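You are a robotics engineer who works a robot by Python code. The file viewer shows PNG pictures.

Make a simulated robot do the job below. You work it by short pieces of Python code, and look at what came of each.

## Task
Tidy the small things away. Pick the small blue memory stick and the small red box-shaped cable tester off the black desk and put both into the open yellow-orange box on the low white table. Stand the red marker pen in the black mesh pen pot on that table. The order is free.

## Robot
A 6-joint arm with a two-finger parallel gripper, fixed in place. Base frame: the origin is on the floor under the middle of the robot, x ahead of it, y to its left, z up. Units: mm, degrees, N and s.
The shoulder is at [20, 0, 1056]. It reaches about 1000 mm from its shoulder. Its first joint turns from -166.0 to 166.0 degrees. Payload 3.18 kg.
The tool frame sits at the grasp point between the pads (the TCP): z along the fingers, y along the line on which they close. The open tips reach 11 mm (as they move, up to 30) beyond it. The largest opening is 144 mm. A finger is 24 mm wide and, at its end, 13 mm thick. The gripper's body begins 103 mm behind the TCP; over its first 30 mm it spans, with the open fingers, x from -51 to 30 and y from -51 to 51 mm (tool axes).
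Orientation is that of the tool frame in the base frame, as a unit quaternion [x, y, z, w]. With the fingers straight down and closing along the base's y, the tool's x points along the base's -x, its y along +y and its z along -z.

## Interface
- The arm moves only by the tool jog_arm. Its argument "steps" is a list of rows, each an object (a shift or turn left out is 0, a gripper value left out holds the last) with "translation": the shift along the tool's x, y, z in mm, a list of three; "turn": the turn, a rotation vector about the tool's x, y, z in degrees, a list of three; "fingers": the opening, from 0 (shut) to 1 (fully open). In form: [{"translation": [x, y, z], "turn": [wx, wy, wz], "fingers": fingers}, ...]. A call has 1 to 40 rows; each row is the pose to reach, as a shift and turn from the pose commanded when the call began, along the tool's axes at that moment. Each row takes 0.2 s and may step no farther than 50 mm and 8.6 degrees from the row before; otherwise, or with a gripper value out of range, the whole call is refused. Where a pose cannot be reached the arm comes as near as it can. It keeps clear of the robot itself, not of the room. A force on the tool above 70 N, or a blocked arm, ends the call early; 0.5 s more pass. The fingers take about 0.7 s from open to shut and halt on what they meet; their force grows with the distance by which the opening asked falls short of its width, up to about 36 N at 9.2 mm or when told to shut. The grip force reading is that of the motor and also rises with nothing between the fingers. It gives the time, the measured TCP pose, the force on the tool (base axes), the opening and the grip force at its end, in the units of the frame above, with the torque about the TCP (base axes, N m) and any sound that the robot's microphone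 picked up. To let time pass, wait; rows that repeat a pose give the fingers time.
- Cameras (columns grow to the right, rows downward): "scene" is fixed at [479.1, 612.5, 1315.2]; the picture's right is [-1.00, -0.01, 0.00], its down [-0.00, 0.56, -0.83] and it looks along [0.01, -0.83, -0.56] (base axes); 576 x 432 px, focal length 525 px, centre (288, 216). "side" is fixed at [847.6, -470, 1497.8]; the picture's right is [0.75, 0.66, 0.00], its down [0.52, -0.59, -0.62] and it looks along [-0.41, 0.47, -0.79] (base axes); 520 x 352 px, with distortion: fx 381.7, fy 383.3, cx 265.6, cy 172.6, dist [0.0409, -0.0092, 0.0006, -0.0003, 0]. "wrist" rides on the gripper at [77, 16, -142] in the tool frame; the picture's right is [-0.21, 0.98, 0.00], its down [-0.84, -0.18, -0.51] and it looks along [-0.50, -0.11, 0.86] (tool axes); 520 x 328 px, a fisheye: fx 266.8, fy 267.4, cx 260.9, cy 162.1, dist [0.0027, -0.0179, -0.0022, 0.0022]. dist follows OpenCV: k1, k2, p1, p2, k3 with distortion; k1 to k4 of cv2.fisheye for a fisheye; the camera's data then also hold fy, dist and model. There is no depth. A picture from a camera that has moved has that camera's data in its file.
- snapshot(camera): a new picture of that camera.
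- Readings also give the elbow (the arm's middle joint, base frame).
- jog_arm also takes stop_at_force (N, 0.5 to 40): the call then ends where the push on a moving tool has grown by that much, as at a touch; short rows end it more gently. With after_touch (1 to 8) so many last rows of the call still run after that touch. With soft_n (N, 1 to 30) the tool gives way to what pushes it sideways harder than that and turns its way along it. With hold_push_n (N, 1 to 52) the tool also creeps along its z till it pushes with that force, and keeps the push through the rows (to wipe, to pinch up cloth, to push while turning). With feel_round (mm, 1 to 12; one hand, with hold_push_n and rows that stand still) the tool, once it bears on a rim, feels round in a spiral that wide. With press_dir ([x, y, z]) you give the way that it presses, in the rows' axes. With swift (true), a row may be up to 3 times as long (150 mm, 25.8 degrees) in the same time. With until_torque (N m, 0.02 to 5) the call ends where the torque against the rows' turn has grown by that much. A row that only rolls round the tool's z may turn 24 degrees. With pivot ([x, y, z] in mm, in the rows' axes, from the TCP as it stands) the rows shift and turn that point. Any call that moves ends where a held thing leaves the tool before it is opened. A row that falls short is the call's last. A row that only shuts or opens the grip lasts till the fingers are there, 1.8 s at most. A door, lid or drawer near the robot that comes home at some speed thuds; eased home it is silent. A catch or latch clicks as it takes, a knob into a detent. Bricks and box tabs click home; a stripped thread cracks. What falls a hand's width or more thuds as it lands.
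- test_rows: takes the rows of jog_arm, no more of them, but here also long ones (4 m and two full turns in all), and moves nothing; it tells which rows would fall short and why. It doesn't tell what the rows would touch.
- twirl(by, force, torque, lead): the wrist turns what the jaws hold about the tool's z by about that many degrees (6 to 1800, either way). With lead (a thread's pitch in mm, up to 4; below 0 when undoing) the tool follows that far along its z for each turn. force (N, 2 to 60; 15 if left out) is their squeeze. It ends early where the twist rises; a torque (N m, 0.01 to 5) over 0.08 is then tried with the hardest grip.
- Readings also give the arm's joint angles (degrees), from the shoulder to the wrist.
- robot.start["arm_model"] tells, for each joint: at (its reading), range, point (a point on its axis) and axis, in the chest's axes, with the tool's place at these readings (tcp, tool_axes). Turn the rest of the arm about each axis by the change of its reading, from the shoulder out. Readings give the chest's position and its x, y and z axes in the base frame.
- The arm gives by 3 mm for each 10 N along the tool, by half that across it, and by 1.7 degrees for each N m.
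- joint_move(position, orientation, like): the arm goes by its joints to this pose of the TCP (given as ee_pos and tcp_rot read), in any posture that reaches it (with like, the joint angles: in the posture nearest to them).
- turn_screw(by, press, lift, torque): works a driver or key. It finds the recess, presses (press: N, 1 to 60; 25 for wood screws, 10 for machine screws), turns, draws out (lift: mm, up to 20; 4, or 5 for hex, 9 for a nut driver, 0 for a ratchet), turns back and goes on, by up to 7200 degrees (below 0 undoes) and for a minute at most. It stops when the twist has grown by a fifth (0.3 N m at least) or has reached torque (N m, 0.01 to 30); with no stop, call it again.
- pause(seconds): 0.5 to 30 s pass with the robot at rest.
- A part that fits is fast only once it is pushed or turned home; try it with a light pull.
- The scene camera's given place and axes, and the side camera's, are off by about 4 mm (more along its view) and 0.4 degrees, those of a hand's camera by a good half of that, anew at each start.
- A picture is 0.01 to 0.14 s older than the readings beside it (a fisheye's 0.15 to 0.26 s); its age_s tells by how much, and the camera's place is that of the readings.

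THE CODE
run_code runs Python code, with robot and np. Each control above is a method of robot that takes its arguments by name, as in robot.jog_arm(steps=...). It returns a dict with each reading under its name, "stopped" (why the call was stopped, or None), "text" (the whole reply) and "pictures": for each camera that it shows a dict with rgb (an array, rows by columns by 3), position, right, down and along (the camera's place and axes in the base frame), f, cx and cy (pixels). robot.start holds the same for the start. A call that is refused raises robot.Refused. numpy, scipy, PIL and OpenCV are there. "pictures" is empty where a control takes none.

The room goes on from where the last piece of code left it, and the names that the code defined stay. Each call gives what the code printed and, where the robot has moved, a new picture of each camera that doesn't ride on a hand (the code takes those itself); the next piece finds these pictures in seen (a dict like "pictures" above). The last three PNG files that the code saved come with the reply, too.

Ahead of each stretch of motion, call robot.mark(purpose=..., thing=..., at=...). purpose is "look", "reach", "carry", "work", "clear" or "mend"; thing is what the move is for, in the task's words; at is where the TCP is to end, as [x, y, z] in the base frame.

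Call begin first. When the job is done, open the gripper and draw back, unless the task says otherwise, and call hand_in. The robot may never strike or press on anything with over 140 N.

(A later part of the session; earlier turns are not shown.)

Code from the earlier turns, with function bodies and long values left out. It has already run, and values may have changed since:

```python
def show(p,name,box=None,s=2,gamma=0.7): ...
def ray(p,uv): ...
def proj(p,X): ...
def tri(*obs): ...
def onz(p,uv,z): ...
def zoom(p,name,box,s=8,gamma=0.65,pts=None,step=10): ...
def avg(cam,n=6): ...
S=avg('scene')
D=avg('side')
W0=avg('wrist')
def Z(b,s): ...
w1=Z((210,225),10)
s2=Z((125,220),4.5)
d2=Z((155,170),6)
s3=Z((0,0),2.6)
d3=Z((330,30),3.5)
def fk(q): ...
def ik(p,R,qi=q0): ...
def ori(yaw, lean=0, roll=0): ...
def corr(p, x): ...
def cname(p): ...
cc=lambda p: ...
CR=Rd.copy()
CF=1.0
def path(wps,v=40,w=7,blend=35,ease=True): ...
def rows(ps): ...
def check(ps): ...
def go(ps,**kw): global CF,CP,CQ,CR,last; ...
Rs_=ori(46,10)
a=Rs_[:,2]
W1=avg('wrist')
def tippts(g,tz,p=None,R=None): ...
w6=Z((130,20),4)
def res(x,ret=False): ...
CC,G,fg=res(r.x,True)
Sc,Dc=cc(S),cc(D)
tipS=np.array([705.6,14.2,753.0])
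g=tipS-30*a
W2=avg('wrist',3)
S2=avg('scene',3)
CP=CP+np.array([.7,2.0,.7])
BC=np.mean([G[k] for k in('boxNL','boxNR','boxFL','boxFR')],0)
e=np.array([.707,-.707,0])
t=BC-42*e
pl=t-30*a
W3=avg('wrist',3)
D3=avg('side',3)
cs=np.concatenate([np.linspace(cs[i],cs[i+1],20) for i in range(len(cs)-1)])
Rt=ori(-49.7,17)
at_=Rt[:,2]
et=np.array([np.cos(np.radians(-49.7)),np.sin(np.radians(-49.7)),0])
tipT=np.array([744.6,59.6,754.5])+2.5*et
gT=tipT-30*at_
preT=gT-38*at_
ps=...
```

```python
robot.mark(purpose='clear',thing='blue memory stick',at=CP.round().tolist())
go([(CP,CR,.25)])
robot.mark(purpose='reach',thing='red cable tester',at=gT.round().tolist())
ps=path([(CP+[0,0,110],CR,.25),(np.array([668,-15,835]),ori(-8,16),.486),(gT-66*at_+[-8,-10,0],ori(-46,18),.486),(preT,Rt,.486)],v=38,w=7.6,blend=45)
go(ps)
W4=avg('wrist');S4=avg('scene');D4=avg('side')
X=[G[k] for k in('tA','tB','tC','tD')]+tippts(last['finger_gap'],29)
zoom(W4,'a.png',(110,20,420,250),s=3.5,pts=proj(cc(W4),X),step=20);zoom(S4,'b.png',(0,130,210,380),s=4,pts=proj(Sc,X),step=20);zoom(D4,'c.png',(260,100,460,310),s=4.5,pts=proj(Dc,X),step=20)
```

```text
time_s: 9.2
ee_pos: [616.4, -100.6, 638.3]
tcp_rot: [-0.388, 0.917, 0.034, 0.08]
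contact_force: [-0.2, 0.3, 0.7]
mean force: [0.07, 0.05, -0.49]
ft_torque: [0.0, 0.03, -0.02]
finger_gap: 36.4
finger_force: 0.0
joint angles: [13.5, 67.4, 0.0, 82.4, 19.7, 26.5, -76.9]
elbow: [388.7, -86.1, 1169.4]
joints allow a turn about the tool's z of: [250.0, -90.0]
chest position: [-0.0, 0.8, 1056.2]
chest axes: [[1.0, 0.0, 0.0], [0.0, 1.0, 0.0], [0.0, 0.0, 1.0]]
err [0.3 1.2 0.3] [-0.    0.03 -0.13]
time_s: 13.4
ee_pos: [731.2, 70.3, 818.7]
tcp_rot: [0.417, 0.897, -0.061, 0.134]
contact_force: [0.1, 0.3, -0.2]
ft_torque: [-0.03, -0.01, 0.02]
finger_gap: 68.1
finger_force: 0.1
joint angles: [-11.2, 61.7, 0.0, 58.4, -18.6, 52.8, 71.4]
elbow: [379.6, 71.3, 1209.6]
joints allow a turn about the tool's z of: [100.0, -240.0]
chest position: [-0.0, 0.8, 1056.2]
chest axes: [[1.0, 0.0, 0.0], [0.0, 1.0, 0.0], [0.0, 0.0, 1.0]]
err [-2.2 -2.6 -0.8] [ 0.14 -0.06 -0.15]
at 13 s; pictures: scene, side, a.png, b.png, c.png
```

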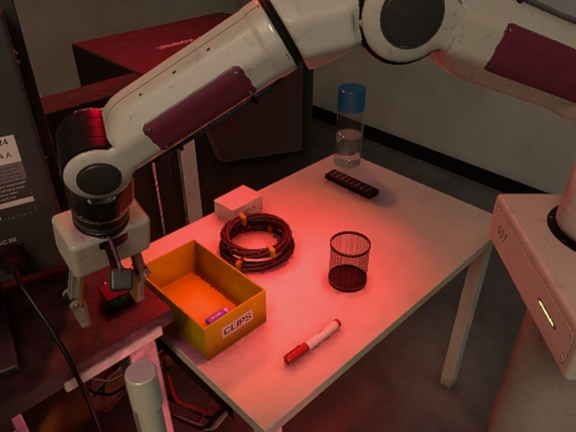

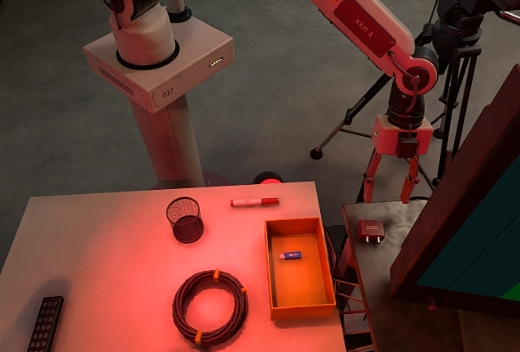

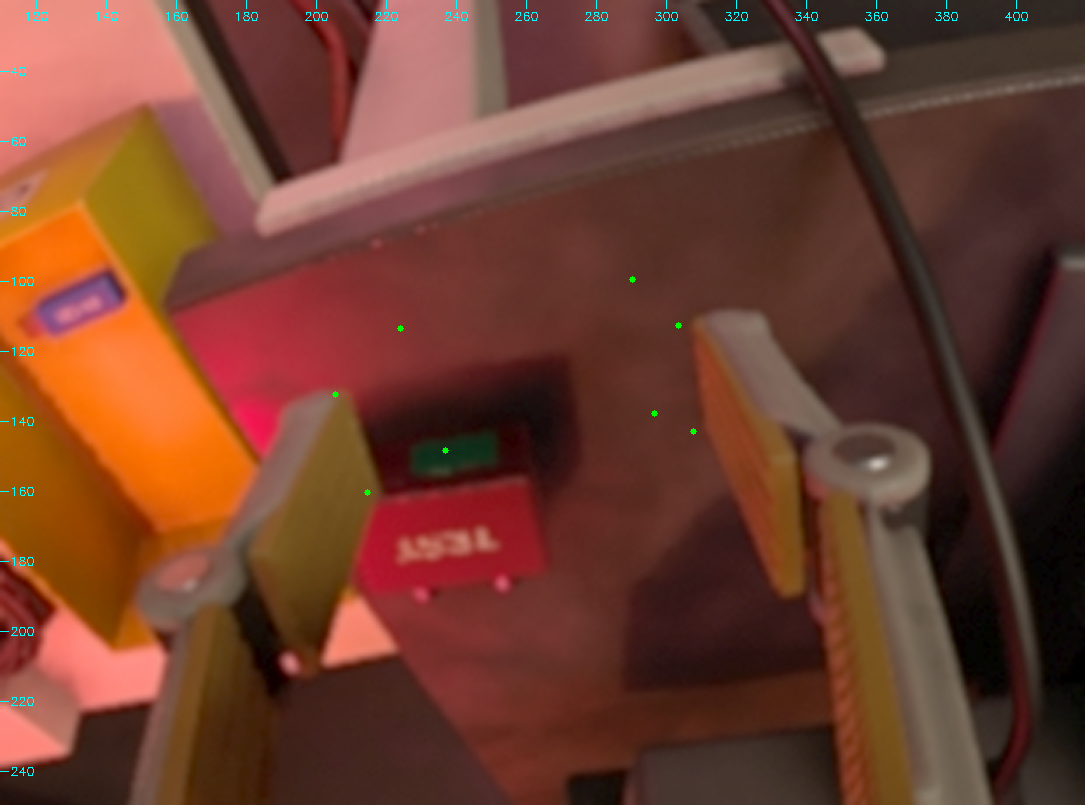

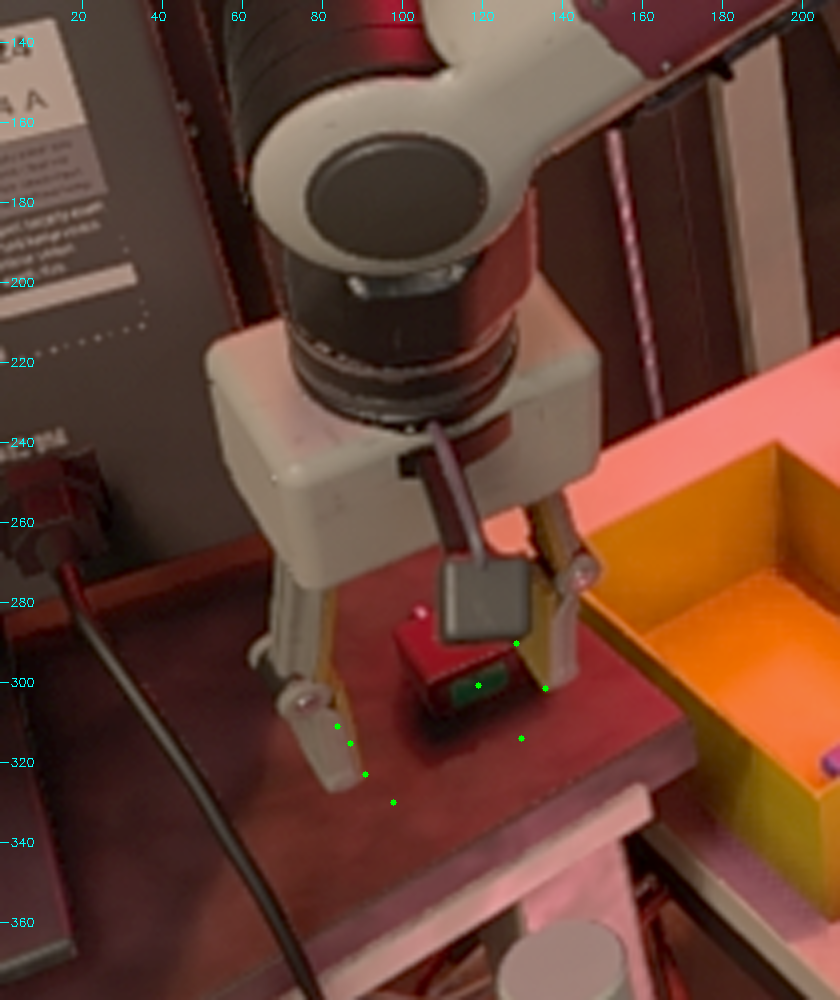

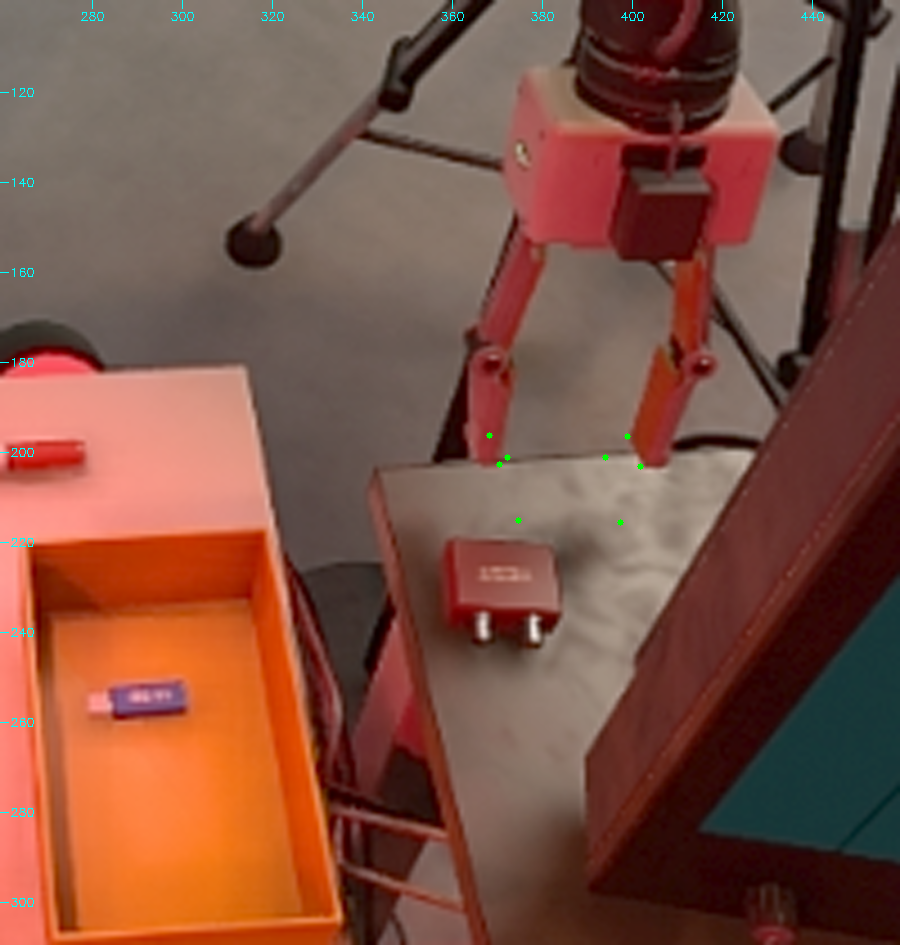

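```python
w7=Z((110,20),3.5);s7=Z((0,130),4);d7=Z((260,100),4.5)
W4c=cc(W4)
o={'C':[(W4c,w7(527,477)),(Sc,s7(428,684)),(Dc,d7(550,542))],'D':[(W4c,w7(547,572)),(Sc,s7(391,625)),(Dc,d7(561,609))],'A':[(W4c,w7(358,594)),(Dc,d7(456,606))],'text':[(W4c,w7(448,544)),(Dc,d7(505,574))]}
for k,v in o.items(): print(k,*tri(*v),[onz(p,uv,769.5) for p,uv in v])
print('B',onz(Dc,d7(450,540),769.5))
print('monitor in wrist',onz(W4c,w7(640,748),800),onz(W4c,w7(570,775),785))
print(tri((Sc,s3(208,647)),(Dc,d3(211,838))),tri((Sc,s3(187,678)),(Dc,d3(250,757))),tri((Sc,s3(5,28)),(Dc,d3(550,265))),onz(Sc,s3(0,725),800))
W5=avg('wrist',3);D5=avg('side',3);S5=avg('scene',3)
show(W5,'a.png');zoom(D5,'b.png',(325,190,425,260),s=11)
df=np.abs(D5['rgb'].astype(int)-D['rgb']).clip(0,85).astype(np.uint8)*3
show(df,'c.png',gamma=1)
```

```text
C [757.   29.2 769.2] [2.2, 0.4, 1.8] [array([758.9,  30.1, 769.5]), array([756.5,  29.3, 769.5]), array([755.4,  28.1, 769.5])]
D [779.6  -0.8 770.8] [2.0, 1.1, 1.5] [array([781.5,  -0.1, 769.5]), array([780.7,  -3.9, 769.5]), array([778.2,  -0.8, 769.5])]
A [739.1 -31.8 768.5] [0.7, 0.7] [array([738. , -30.7, 769.5]), array([739.9, -32.2, 769.5])]
text [750.1  -1.  769.6] [1.9, 1.9] [array([752. ,  -0.6, 769.5]), array([748.3,  -1.8, 769.5])]
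B [718.1  -3.  769.5]
monitor in wrist [827.7 -30.2 800. ] [833.8 -79.1 785. ]
(array([826.8, -72.8, 790.1]), [0.5, 0.5]) (array([819.5, -23.2, 804.9]), [0.4, 0.4]) (array([ 819.9,  -28. , 1177.3]), [1.4, 1.4]) [916.6  15.  800. ]
at 13 s; pictures: a.png, b.png, c.png
```

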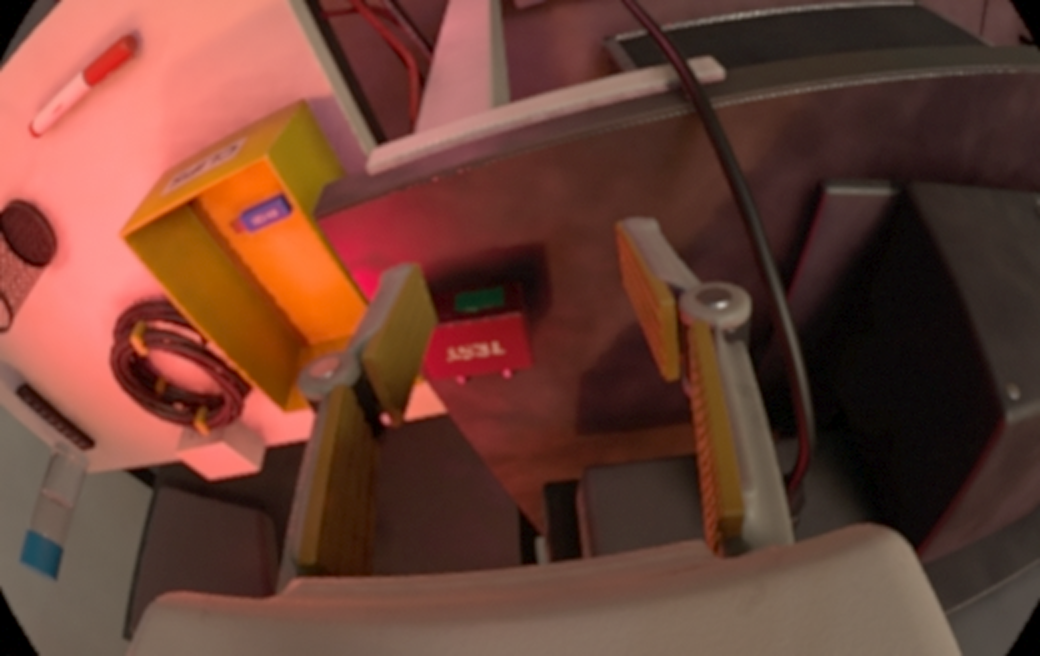

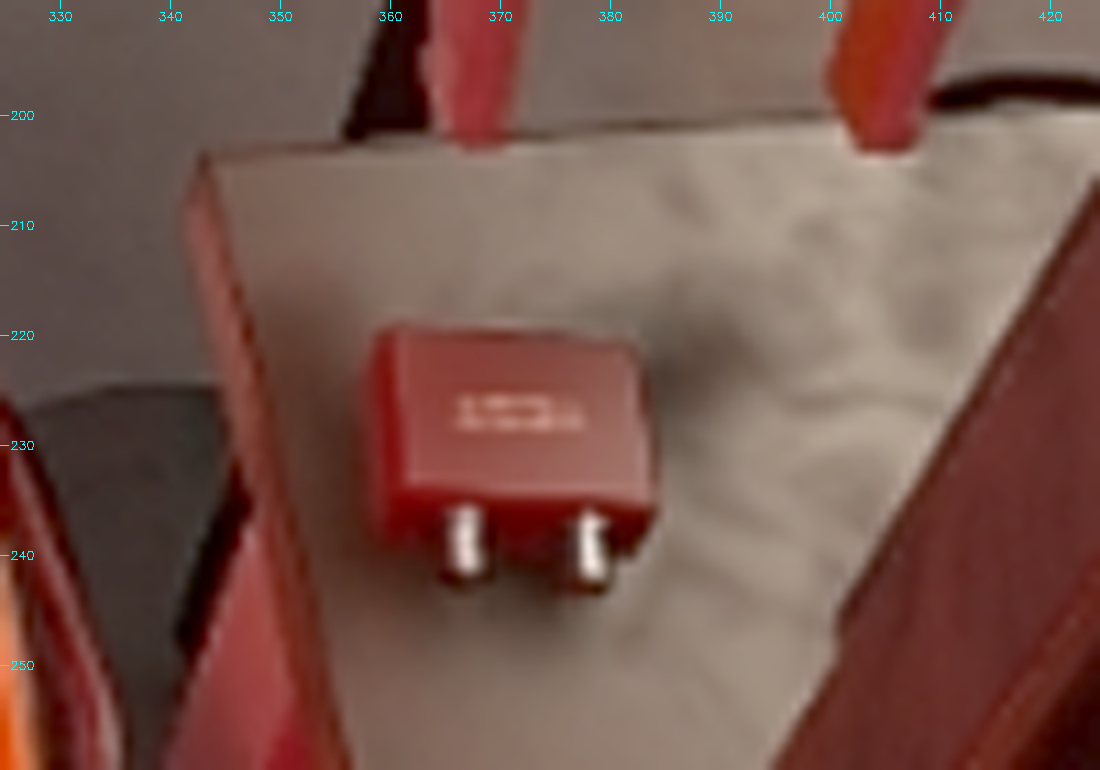

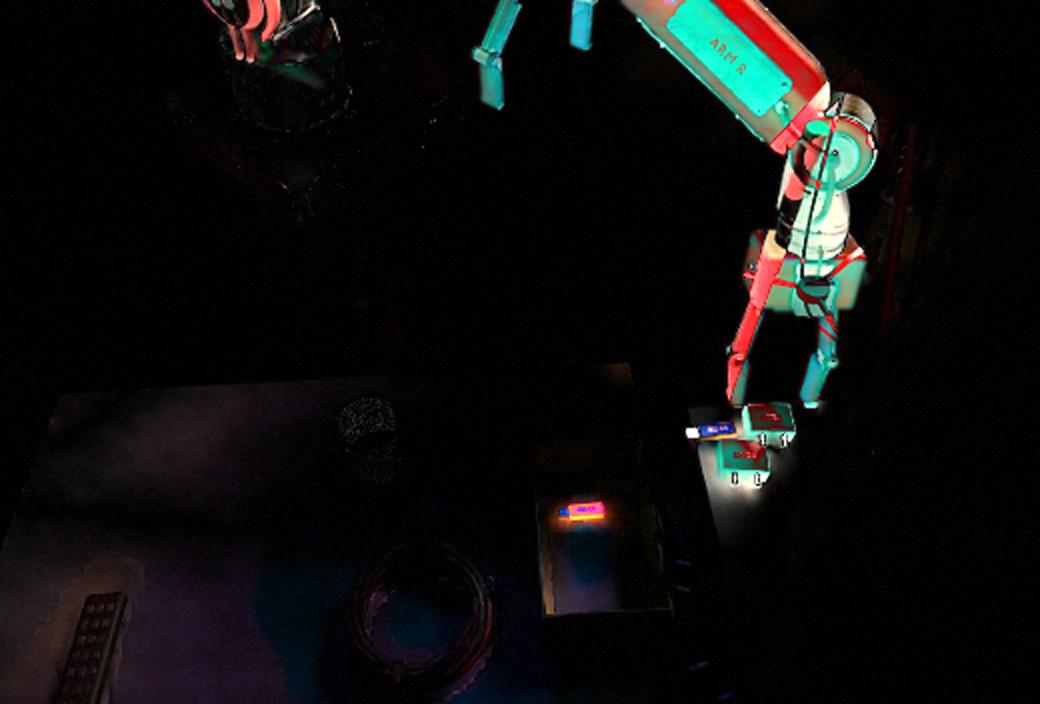

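```python
yw=-52.5
Rt=ori(yw,17.5);at_=Rt[:,2];et=np.array([np.cos(np.radians(yw)),np.sin(np.radians(yw)),0])
tipT=np.array([749.8,-1.5,754.5])+2.5*et;gT=tipT-30*at_
preT=gT-30*at_
ps=path([(gT-39*at_+[0,6,0],Rt,.5),(preT,Rt,.5)],v=30,blend=15)
check(ps)
robot.mark(purpose='reach',thing='red cable tester',at=gT.round().tolist())
go(ps)
W4=avg('wrist',4);S4=avg('scene',4);D4=avg('side',4)
X=tippts(last['finger_gap'],29)+tippts(last['finger_gap'],59)
zoom(W4,'a.png',(110,20,420,250),s=3.5,pts=proj(cc(W4),X),step=20);zoom(D4,'c.png',(320,150,440,280),s=7,pts=proj(Dc,X),step=20)
```

```text
[734.  67. 820.] [-10.8  61.8   0.   58.1 -18.7  53.1  71.2] 0.0 0.49
[736.  51. 820.] [ -9.5  61.7   0.   58.3 -18.8  52.8  70.9] 0.0 0.49
[738.  29. 820.] [ -7.8  61.6   0.   58.4 -19.   52.6  70.4] 0.0 0.5
[740.  15. 816.] [ -6.6  62.1   0.   58.3 -19.1  52.   70. ] 0.0 0.5
[740.  11. 812.] [ -6.3  62.5   0.   58.2 -19.1  51.7  69.7] 0.0 0.5
every row is in reach
time_s: 14.8
ee_pos: [740.3, 9.6, 811.7]
tcp_rot: [0.436, 0.888, -0.065, 0.134]
contact_force: [0.1, 0.4, 0.6]
ft_torque: [-0.01, 0.0, -0.03]
finger_gap: 71.4
finger_force: 0.1
joint angles: [-6.2, 62.6, 0.0, 57.9, -18.7, 51.9, 69.2]
elbow: [386.0, 38.5, 1203.4]
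joints allow a turn about the tool's z of: [100.0, -240.0]
chest position: [-0.0, 0.8, 1056.2]
chest axes: [[1.0, 0.0, 0.0], [0.0, 1.0, 0.0], [0.0, 0.0, 1.0]]
err [-0.  -1.2 -0. ] [0.35 0.17 0.21]
at 15 s; pictures: scene, side, a.png, c.png
```

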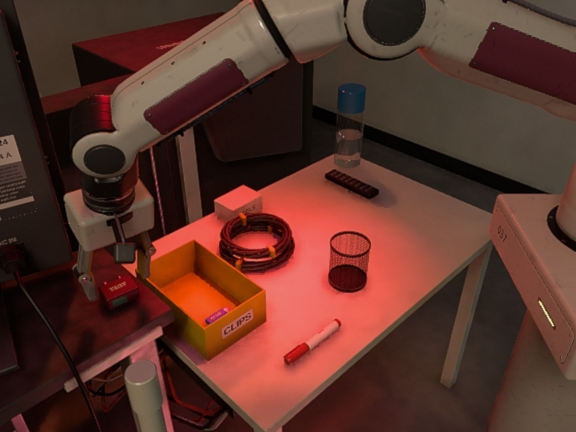

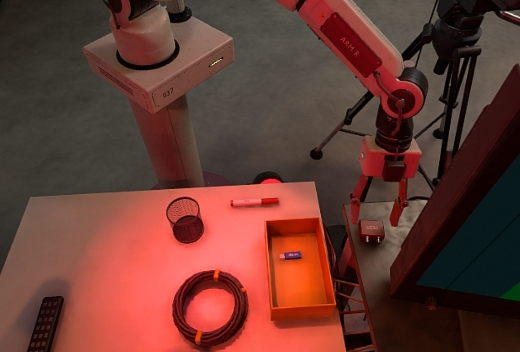

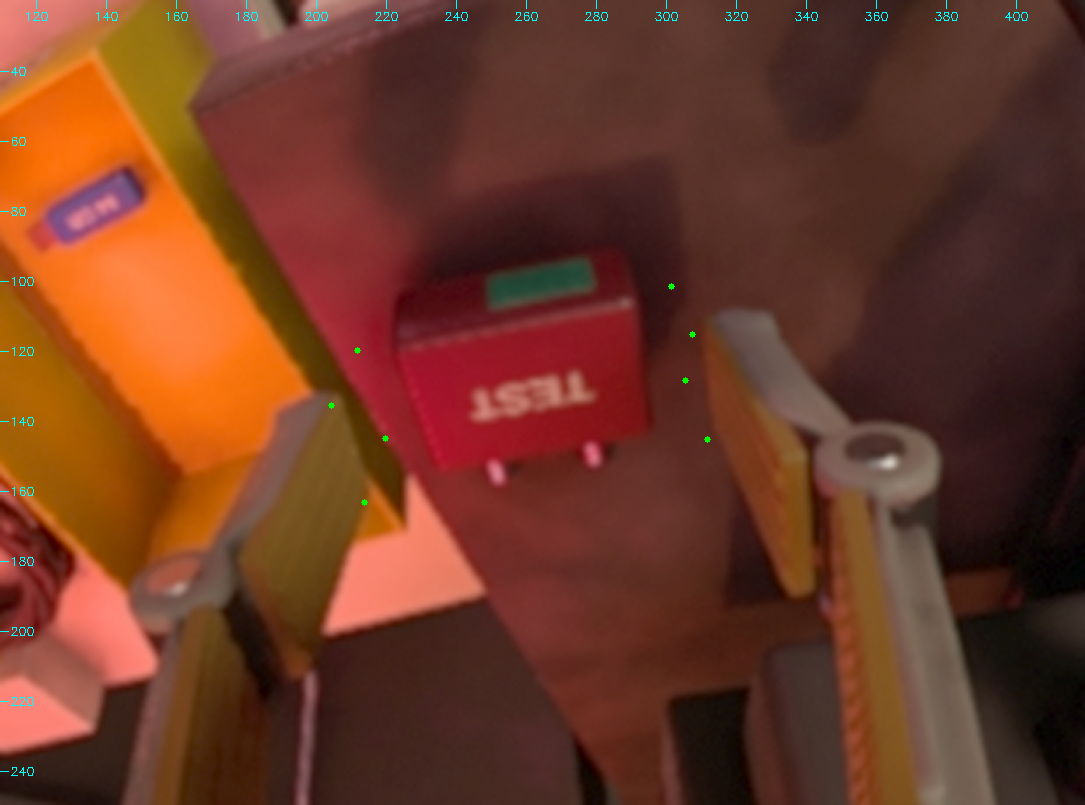

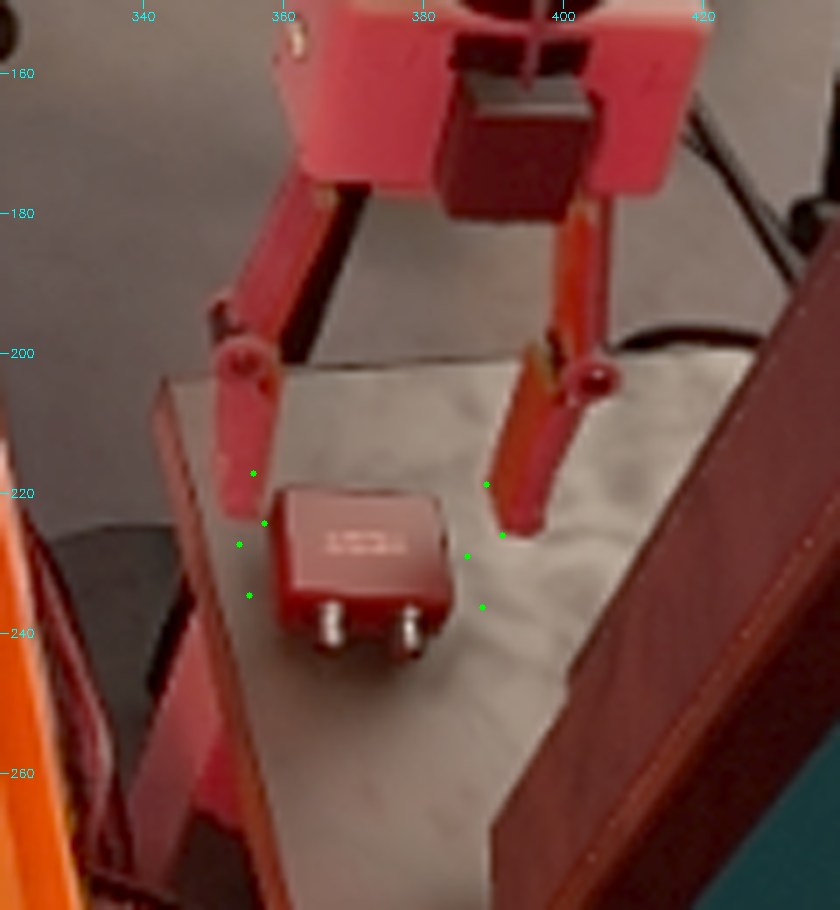

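```python
gT=gT+[-.5,0,1]
ps=path([(gT,Rt,.5)],v=20);ps+=[(gT,Rt,43.5/144)]
go(ps)
W5=avg('wrist',3);D5=avg('side',3)
zoom(W5,'a.png',(110,20,420,250),s=3,step=20);zoom(D5,'c.png',(320,150,440,280),s=6,step=20)
```

```text
time_s: 16.6
ee_pos: [745.7, 3.0, 784.4]
tcp_rot: [0.436, 0.887, -0.066, 0.135]
contact_force: [0.5, -0.4, 0.2]
ft_torque: [0.02, -0.03, 0.03]
finger_gap: 52.1
finger_force: 27.9
joint angles: [-5.5, 65.6, 0.0, 56.2, -19.0, 50.4, 69.0]
elbow: [390.2, 36.9, 1184.8]
joints allow a turn about the tool's z of: [100.0, -240.0]
chest position: [-0.0, 0.8, 1056.2]
chest axes: [[1.0, 0.0, 0.0], [0.0, 1.0, 0.0], [0.0, 0.0, 1.0]]
err [ 0.4 -0.7  0.3] [0.19 0.1  0.15]
at 17 s; pictures: scene, side, a.png, c.png
```

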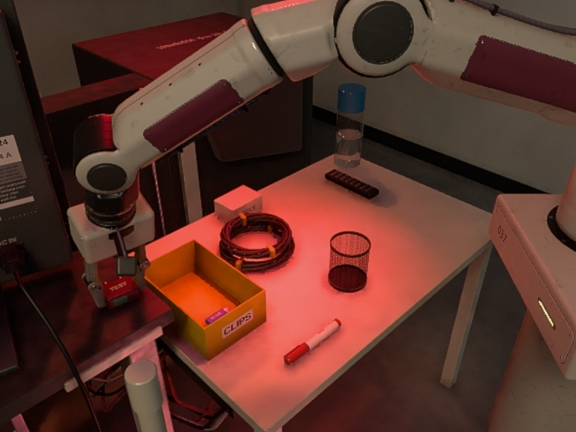

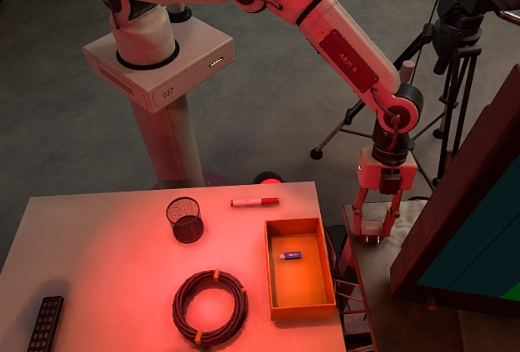

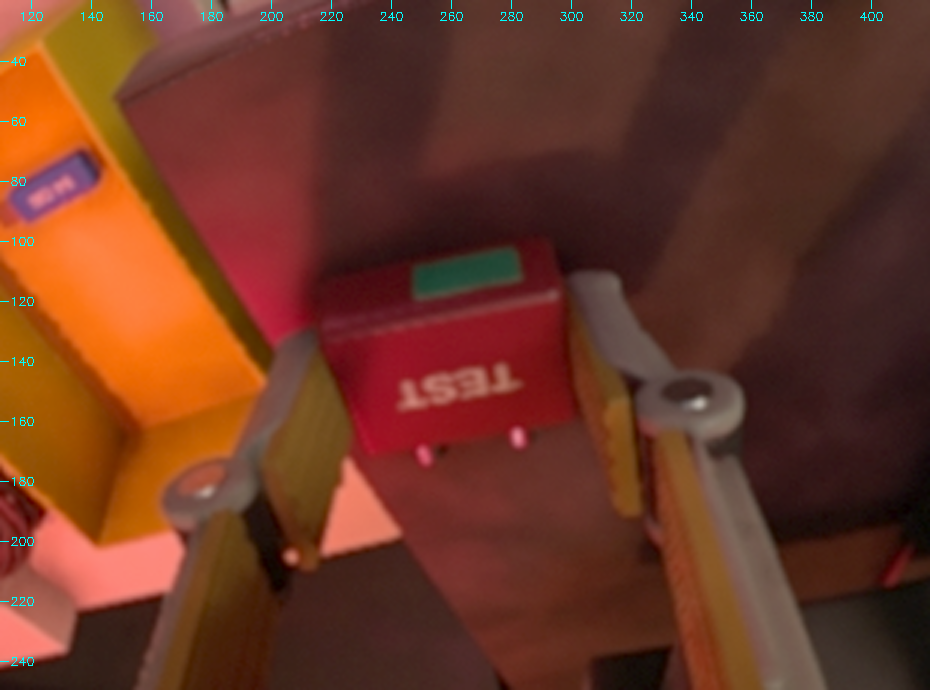

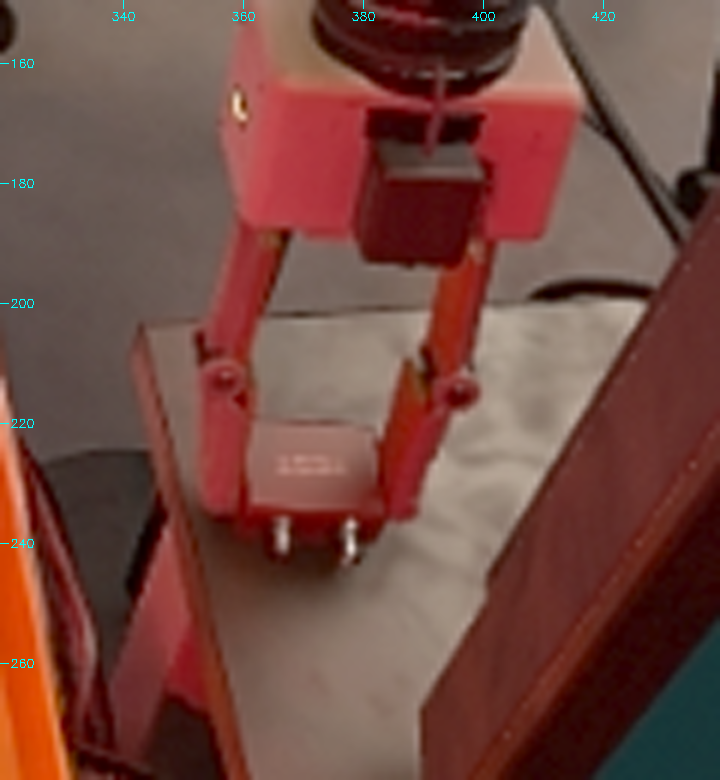

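```python
Rb=ori(-45,17.5);ab=Rb[:,2]
t=BC+28*e;pl=t-30*ab;pl[2]=637.8
ps=path([(CP+[-6,-2,42],ori(-52,18.5),CF),(np.r_[pl[:2],800],Rb,CF),(pl,Rb,CF)],v=32,blend=45)
ps=ps[:-1]+[(pl+[0,0,3],Rb,CF),ps[-1]]
check(ps)
robot.mark(purpose='carry',thing='red cable tester',at=pl.round().tolist())
go(ps)
W6=avg('wrist',3);D6=avg('side',3)
zoom(W6,'a.png',(60,0,460,280),s=2.7,step=20,gamma=.8);zoom(D6,'b.png',(220,170,370,330),s=6)
```

```text
[744.   3. 792.] [ -5.7  64.7   0.   57.1 -19.6  50.3  69.6] 0.0 0.3
[741.   1. 813.] [ -5.7  61.9   0.   59.2 -20.   50.6  69.5] 0.0 0.3
[730. -15. 823.] [ -4.4  58.9   0.   64.1 -20.4  48.2  68.1] 0.0 0.3
[716. -42. 818.] [ -2.   56.7   0.   69.9 -20.7  43.9  65.7] 0.0 0.3
[702. -68. 813.] [  0.6  54.9   0.   74.8 -20.9  40.   62.9] 0.0 0.3
[687. -95. 808.] [  3.3  53.4   0.   78.9 -20.9  36.5  59.7] 0.0 0.3
[ 674. -119.  801.] [  5.8  52.6   0.   82.2 -20.9  33.3  56.6] 0.0 0.3
[ 666. -135.  785.] [  7.5  53.4   0.   83.9 -21.4  30.4  55.2] 0.0 0.3
[ 663. -141.  761.] [  8.2  55.6   0.   84.3 -22.7  27.8  55.8] 0.0 0.3
[ 663. -141.  730.] [  8.2  58.9   0.   83.5 -24.7  25.5  58.1] 0.0 0.3
[ 663. -141.  699.] [  8.2  62.3   0.   82.3 -26.8  23.5  60.4] 0.0 0.3
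[ 663. -141.  669.] [  8.2  65.9   0.   80.6 -29.   21.8  62.7] 0.0 0.3
[ 663. -141.  645.] [  8.2  68.7   0.   79.1 -30.6  20.7  64.4] 0.0 0.3
[ 663. -141.  641.] [  8.2  69.3   0.   78.7 -30.9  20.5  64.8] 0.0 0.3
[ 663. -141.  638.] [  8.2  69.6   0.   78.5 -31.1  20.4  65. ] 0.0 0.3
every row is in reach
time_s: 20.0
ee_pos: [662.6, -142.6, 638.9]
tcp_rot: [0.38, 0.912, -0.059, 0.14]
contact_force: [-1.5, -0.1, 4.3]
ft_torque: [0.07, 0.07, 0.0]
finger_gap: 52.1
finger_force: 27.7
joint angles: [8.3, 69.7, 0.0, 78.2, -30.3, 20.7, 64.3]
elbow: [395.1, -56.2, 1160.3]
joints allow a turn about the tool's z of: [110.0, -240.0]
chest position: [-0.1, 0.8, 1056.2]
chest axes: [[1.0, 0.0, 0.0001], [0.0, 1.0, 0.0], [-0.0001, 0.0, 1.0]]
err [-0.2 -1.5  1.1] [-0.04  0.06 -0.25]
at 20 s; pictures: scene, side, a.png, b.png
```

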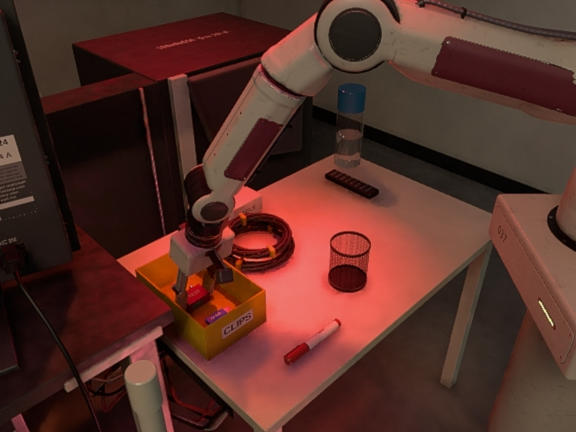

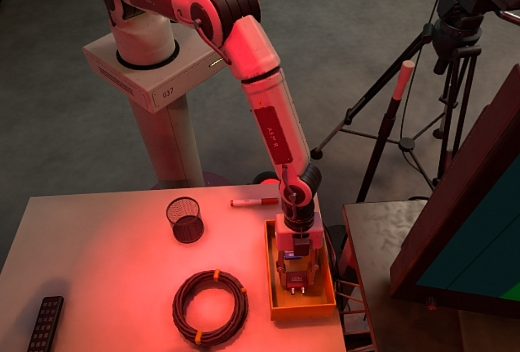

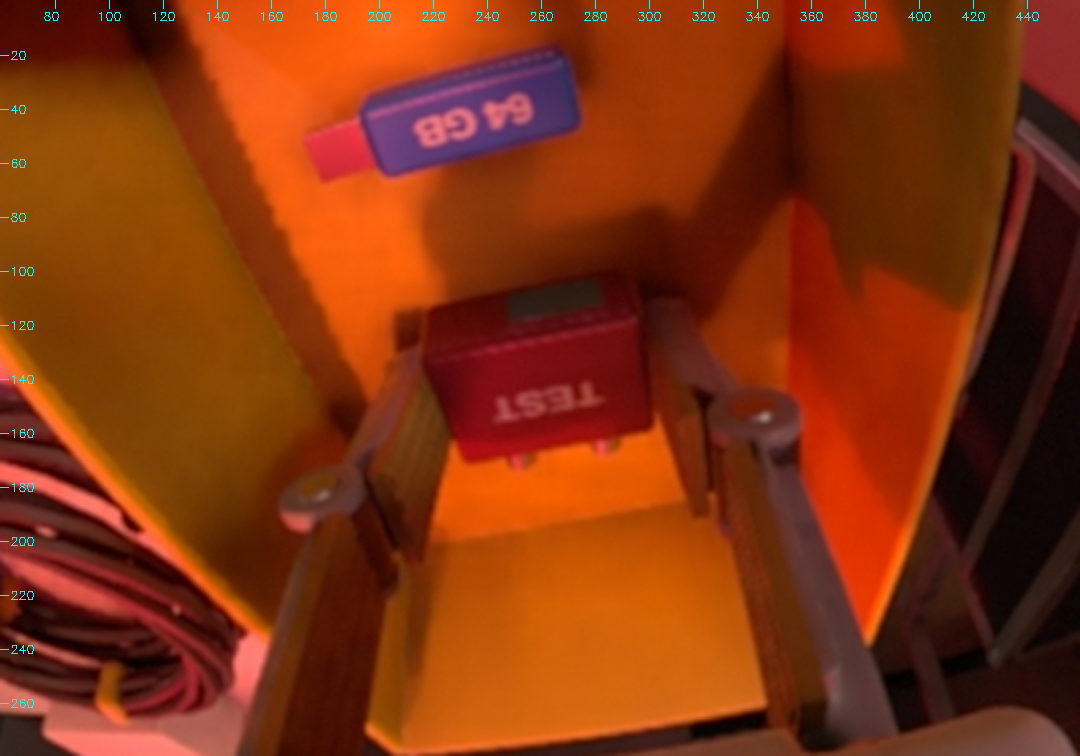

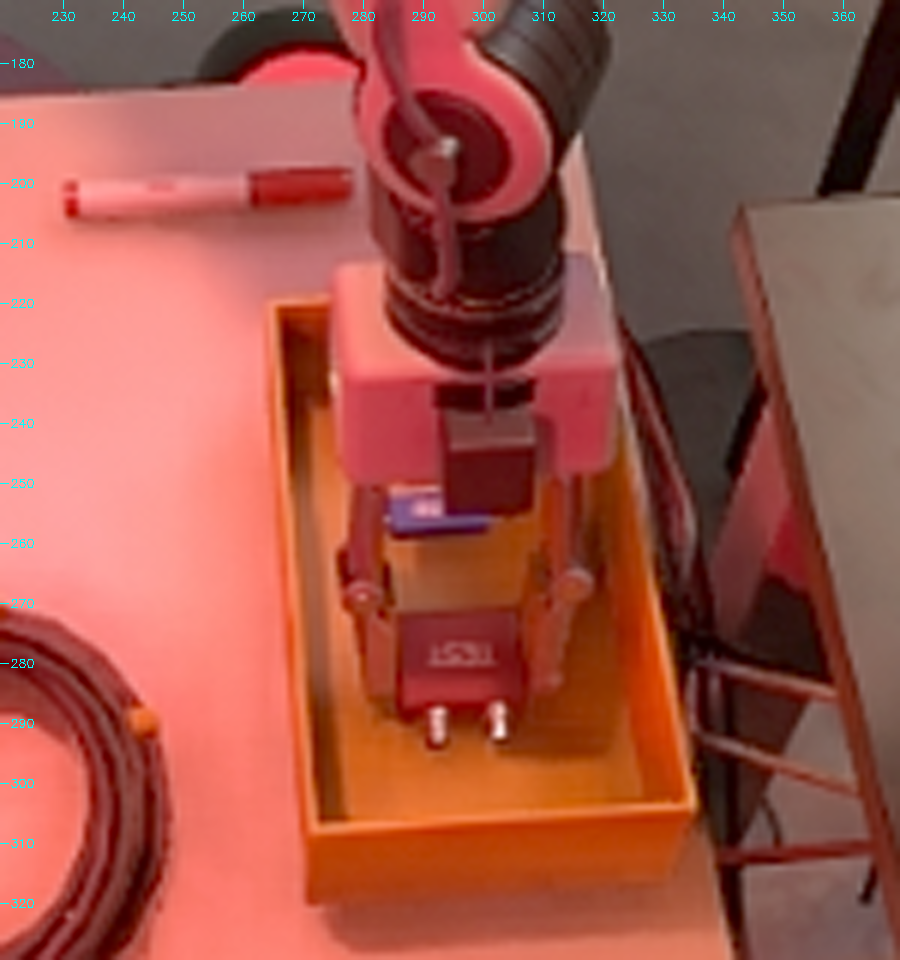

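```python
POT=np.array([359.1,-219.2,0])
for yaw in (15,25,35,45):
    for l in (48,52,56):
        R=ori(yaw,l);uu=np.array([np.cos(np.radians(yaw)),np.sin(np.radians(yaw)),0]);p=POT+20*uu+[0,0,711]-28*R[:,2]
        qi=[60,55,0,120,70,50,-160]
        print(yaw,l,ik(p,R,qi)[0],ik(p+[0,0,110],R,qi)[0],fk(ik(p,R,qi)[0])[2][5].round())
for l in (-22,-25,-28):
    R=ori(44.7,l);p=np.array([466,-12.5,606.5])-30*R[:,2]
    print(l,ik(p,R)[0],ik(p-50*R[:,2],R)[0],ik(p+[0,0,100],R)[0],fk(ik(p,R)[0])[2][5].round())
```

```text
15 48 [  61.4   56.1    0.   137.2  114.1   52.3 -196.3] [  61.4   35.8    0.   142.7  102.3   47.7 -178. ] [ 167. -270.  908.]
15 52 [  63.8   58.9    0.   136.3  111.8   56.4 -198. ] [  63.8   38.7    0.   142.8  102.3   52.3 -181.9] [ 155. -274.  892.]
15 56 [  66.1   61.8    0.   135.2  109.3   60.2 -199.4] [  66.1   41.8    0.   142.6  101.8   56.8 -185.2] [ 143. -277.  875.]
25 48 [  62.3   55.7    0.   131.5   99.1   48.7 -189.6] [  62.3   36.9    0.   136.7   87.    48.  -171.4] [ 179. -303.  908.]
25 52 [  64.5   58.3    0.   130.4   97.2   52.6 -190.9] [  64.5   39.6    0.   136.4   87.4   52.1 -174.9] [ 167. -309.  892.]
25 56 [  66.5   61.     0.   129.    95.2   56.3 -192. ] [  66.5   42.5    0.   135.8   87.3   56.1 -178. ] [ 156. -314.  875.]
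35 48 [  62.1   55.9    0.   125.6   84.2   47.8 -182. ] [  62.1   38.4    0.   130.5   73.5   50.3 -165.6] [ 196. -333.  908.]
35 52 [  64.1   58.4    0.   124.1   82.9   51.7 -183.1] [  64.1   41.     0.   129.8   74.1   54.  -168.7] [ 185. -341.  892.]
35 56 [  65.8   61.     0.   122.4   81.4   55.4 -184.1] [  65.8   43.7    0.   128.9   74.4   57.7 -171.4] [ 176. -347.  875.]
45 48 [  61.1   56.6    0.   119.5   70.6   49.2 -175. ] [  61.1   40.3    0.   124.1   62.1   53.9 -161.4] [ 218. -360.  908.]
45 52 [  62.8   59.     0.   117.7   69.8   53.1 -176.1] [  62.8   42.8    0.   123.1   62.9   57.4 -164. ] [ 209. -369.  892.]
45 56 [  64.4   61.6    0.   115.7   68.9   56.9 -176.9] [  64.4   45.4    0.   121.9   63.4   61.  -166.3] [ 201. -377.  875.]
-22 [ -7.1  65.8   0.   93.6 -20.7  40.2 -19.4] [ -8.3  61.    0.   93.2 -18.2  45.3 -21.3] [ -7.1  53.3   0.   99.  -18.2  47.  -22.9] [545.  65. 881.]
-25 [ -8.   67.4   0.   90.5 -21.1  44.6 -18.7] [ -9.3  63.    0.   89.5 -18.7  49.9 -20.5] [ -8.   54.9   0.   96.2 -19.   51.  -21.8] [555.  75. 875.]
-28 [ -8.9  69.1   0.   87.2 -21.3  49.  -18.1] [-10.3  65.1   0.   85.7 -19.   54.4 -19.8] [ -8.9  56.7   0.   93.3 -19.6  55.  -20.9] [565.  85. 868.]
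at 20 s; pictures: none, as the robot has not moved
```

```python
um=np.array([np.cos(np.radians(44.7)),np.sin(np.radians(44.7)),0])
Rm_=ori(44.7-180,25);am_=Rm_[:,2]
tipM=np.array([483.3,4.7,606.8])-24*um
gM=tipM-30*am_;preM=gM-42*am_
CF0=CF;CF=.47
ps=path([(CP+[-12,12,112],CR,.47),(np.array([555,-45,765]),ori(-100,20),.33),(gM-75*am_+[0,-14,12],ori(-132,22),.33),(preM,Rm_,.33)],v=38,w=7.6,blend=45)
CF=CF0
check(ps)
```

```text
[ 662. -140.  647.] [  8.1  68.4   0.   79.5 -30.8  20.6  64.7] 0.0 0.47
[ 659. -137.  674.] [  7.9  64.8   0.   82.2 -29.6  21.5  63.7] 0.0 0.47
[ 655. -133.  711.] [  7.5  60.1   0.   85.2 -27.8  23.1  62. ] 0.0 0.47
[ 649. -127.  738.] [  6.8  56.5   0.   87.5 -27.6  24.9  64.2] 0.0 0.46
[ 639. -118.  751.] [  5.4  54.4   0.   89.5 -29.7  26.8  72. ] 0.0 0.45
[ 626. -107.  754.] [  3.6  53.6   0.   91.  -32.3  28.9  83.1] 0.0 0.43
[613. -96. 756.] [  1.8  53.    0.   92.2 -33.6  31.5  93.1] 0.0 0.41
[600. -85. 758.] [  0.2  52.5   0.   92.9 -33.7  34.2 102. ] 0.0 0.4
[587. -73. 760.] [ -1.4  52.2   0.   93.4 -32.9  36.9 110. ] 0.0 0.38
[574. -62. 762.] [ -2.8  51.9   0.   93.8 -31.6  39.6 117.4] 0.0 0.36
[561. -51. 763.] [ -4.1  51.8   0.   94.1 -29.9  42.1 124.3] 0.0 0.34
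[548. -39. 758.] [ -5.2  52.3   0.   94.1 -28.   44.  131. ] 0.0 0.33
[535. -28. 747.] [ -6.2  53.6   0.   93.9 -26.   45.6 137.7] 0.0 0.33
[522. -16. 736.] [ -7.1  55.    0.   93.6 -23.6  46.8 144.2] 0.0 0.33
[509.  -5. 724.] [ -7.8  56.4   0.   93.3 -21.1  47.6 150.3] 0.0 0.33
[497.   5. 706.] [ -8.4  58.6   0.   92.6 -19.1  48.2 155.8] 0.0 0.33
[490.   8. 681.] [ -9.   62.3   0.   90.5 -19.   48.8 158.9] 0.0 0.33
[488.   9. 672.] [ -9.2  63.6   0.   89.7 -19.   49.1 159.8] 0.0 0.33
every row is in reach
at 20 s; pictures: scene, side
```

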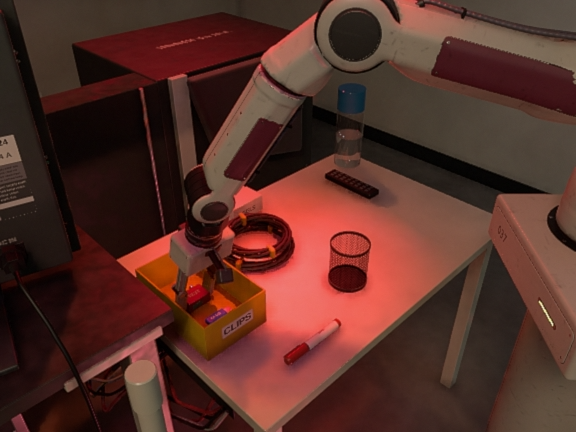

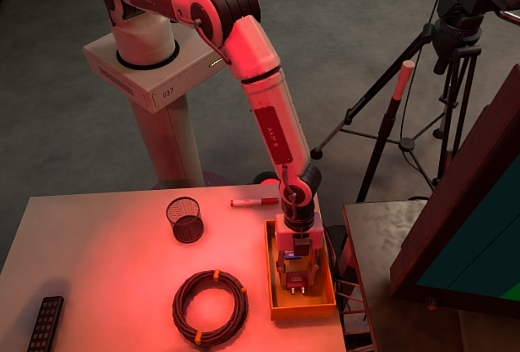

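```python
robot.mark(purpose='clear',thing='red cable tester',at=CP.round().tolist())
go([(CP,CR,.47)])
robot.mark(purpose='reach',thing='red marker pen',at=gM.round().tolist())
go(ps)
W7=avg('wrist');S7=avg('scene');D7=avg('side')
X=[(388.6,-89.2,608.5),(449.6,-28.3,608.7),(483.3,4.7,608.6)]+tippts(last['finger_gap'],30)+tippts(last['finger_gap'],72)
zoom(W7,'a.png',(130,40,400,280),s=4,pts=proj(cc(W7),X),step=20,gamma=1);zoom(S7,'b.png',(220,270,370,400),s=6,pts=proj(Sc,X),gamma=1);zoom(D7,'c.png',(210,140,340,310),s=6,pts=proj(Dc,X),gamma=1)
```

```text
time_s: 21.1
ee_pos: [662.6, -142.6, 638.9]
tcp_rot: [0.38, 0.912, -0.059, 0.14]
contact_force: [-0.5, 0.1, 0.2]
mean force: [-0.14, 0.01, 0.19]
ft_torque: [0.03, -0.01, 0.04]
finger_gap: 67.8
finger_force: 0.0
joint angles: [8.3, 69.6, 0.0, 78.3, -30.5, 20.7, 64.5]
elbow: [395.1, -56.2, 1160.3]
joints allow a turn about the tool's z of: [110.0, -240.0]
chest position: [-0.0, 0.8, 1056.2]
chest axes: [[1.0, 0.0, 0.0], [0.0, 1.0, 0.0], [0.0, 0.0, 1.0]]
err [-0.2 -1.5  1.1] [-0.04  0.06 -0.25]
time_s: 25.3
ee_pos: [489.3, 7.0, 672.3]
tcp_rot: [0.903, 0.371, -0.199, 0.081]
contact_force: [0.5, 0.0, -0.3]
ft_torque: [0.03, 0.03, -0.02]
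finger_gap: 48.1
finger_force: 0.0
joint angles: [-9.0, 63.5, 0.0, 89.8, -19.1, 48.9, 159.7]
elbow: [383.9, 59.2, 1198.6]
joints allow a turn about the tool's z of: [10.0, -330.0]
chest position: [-0.0, 0.8, 1056.2]
chest axes: [[1.0, 0.0, 0.0], [0.0, 1.0, 0.0], [0.0, 0.0, 1.0]]
err [ 1.4 -2.2  0.2] [ 0.18 -0.07 -0.05]
at 25 s; pictures: scene, side, a.png, b.png, c.png
```

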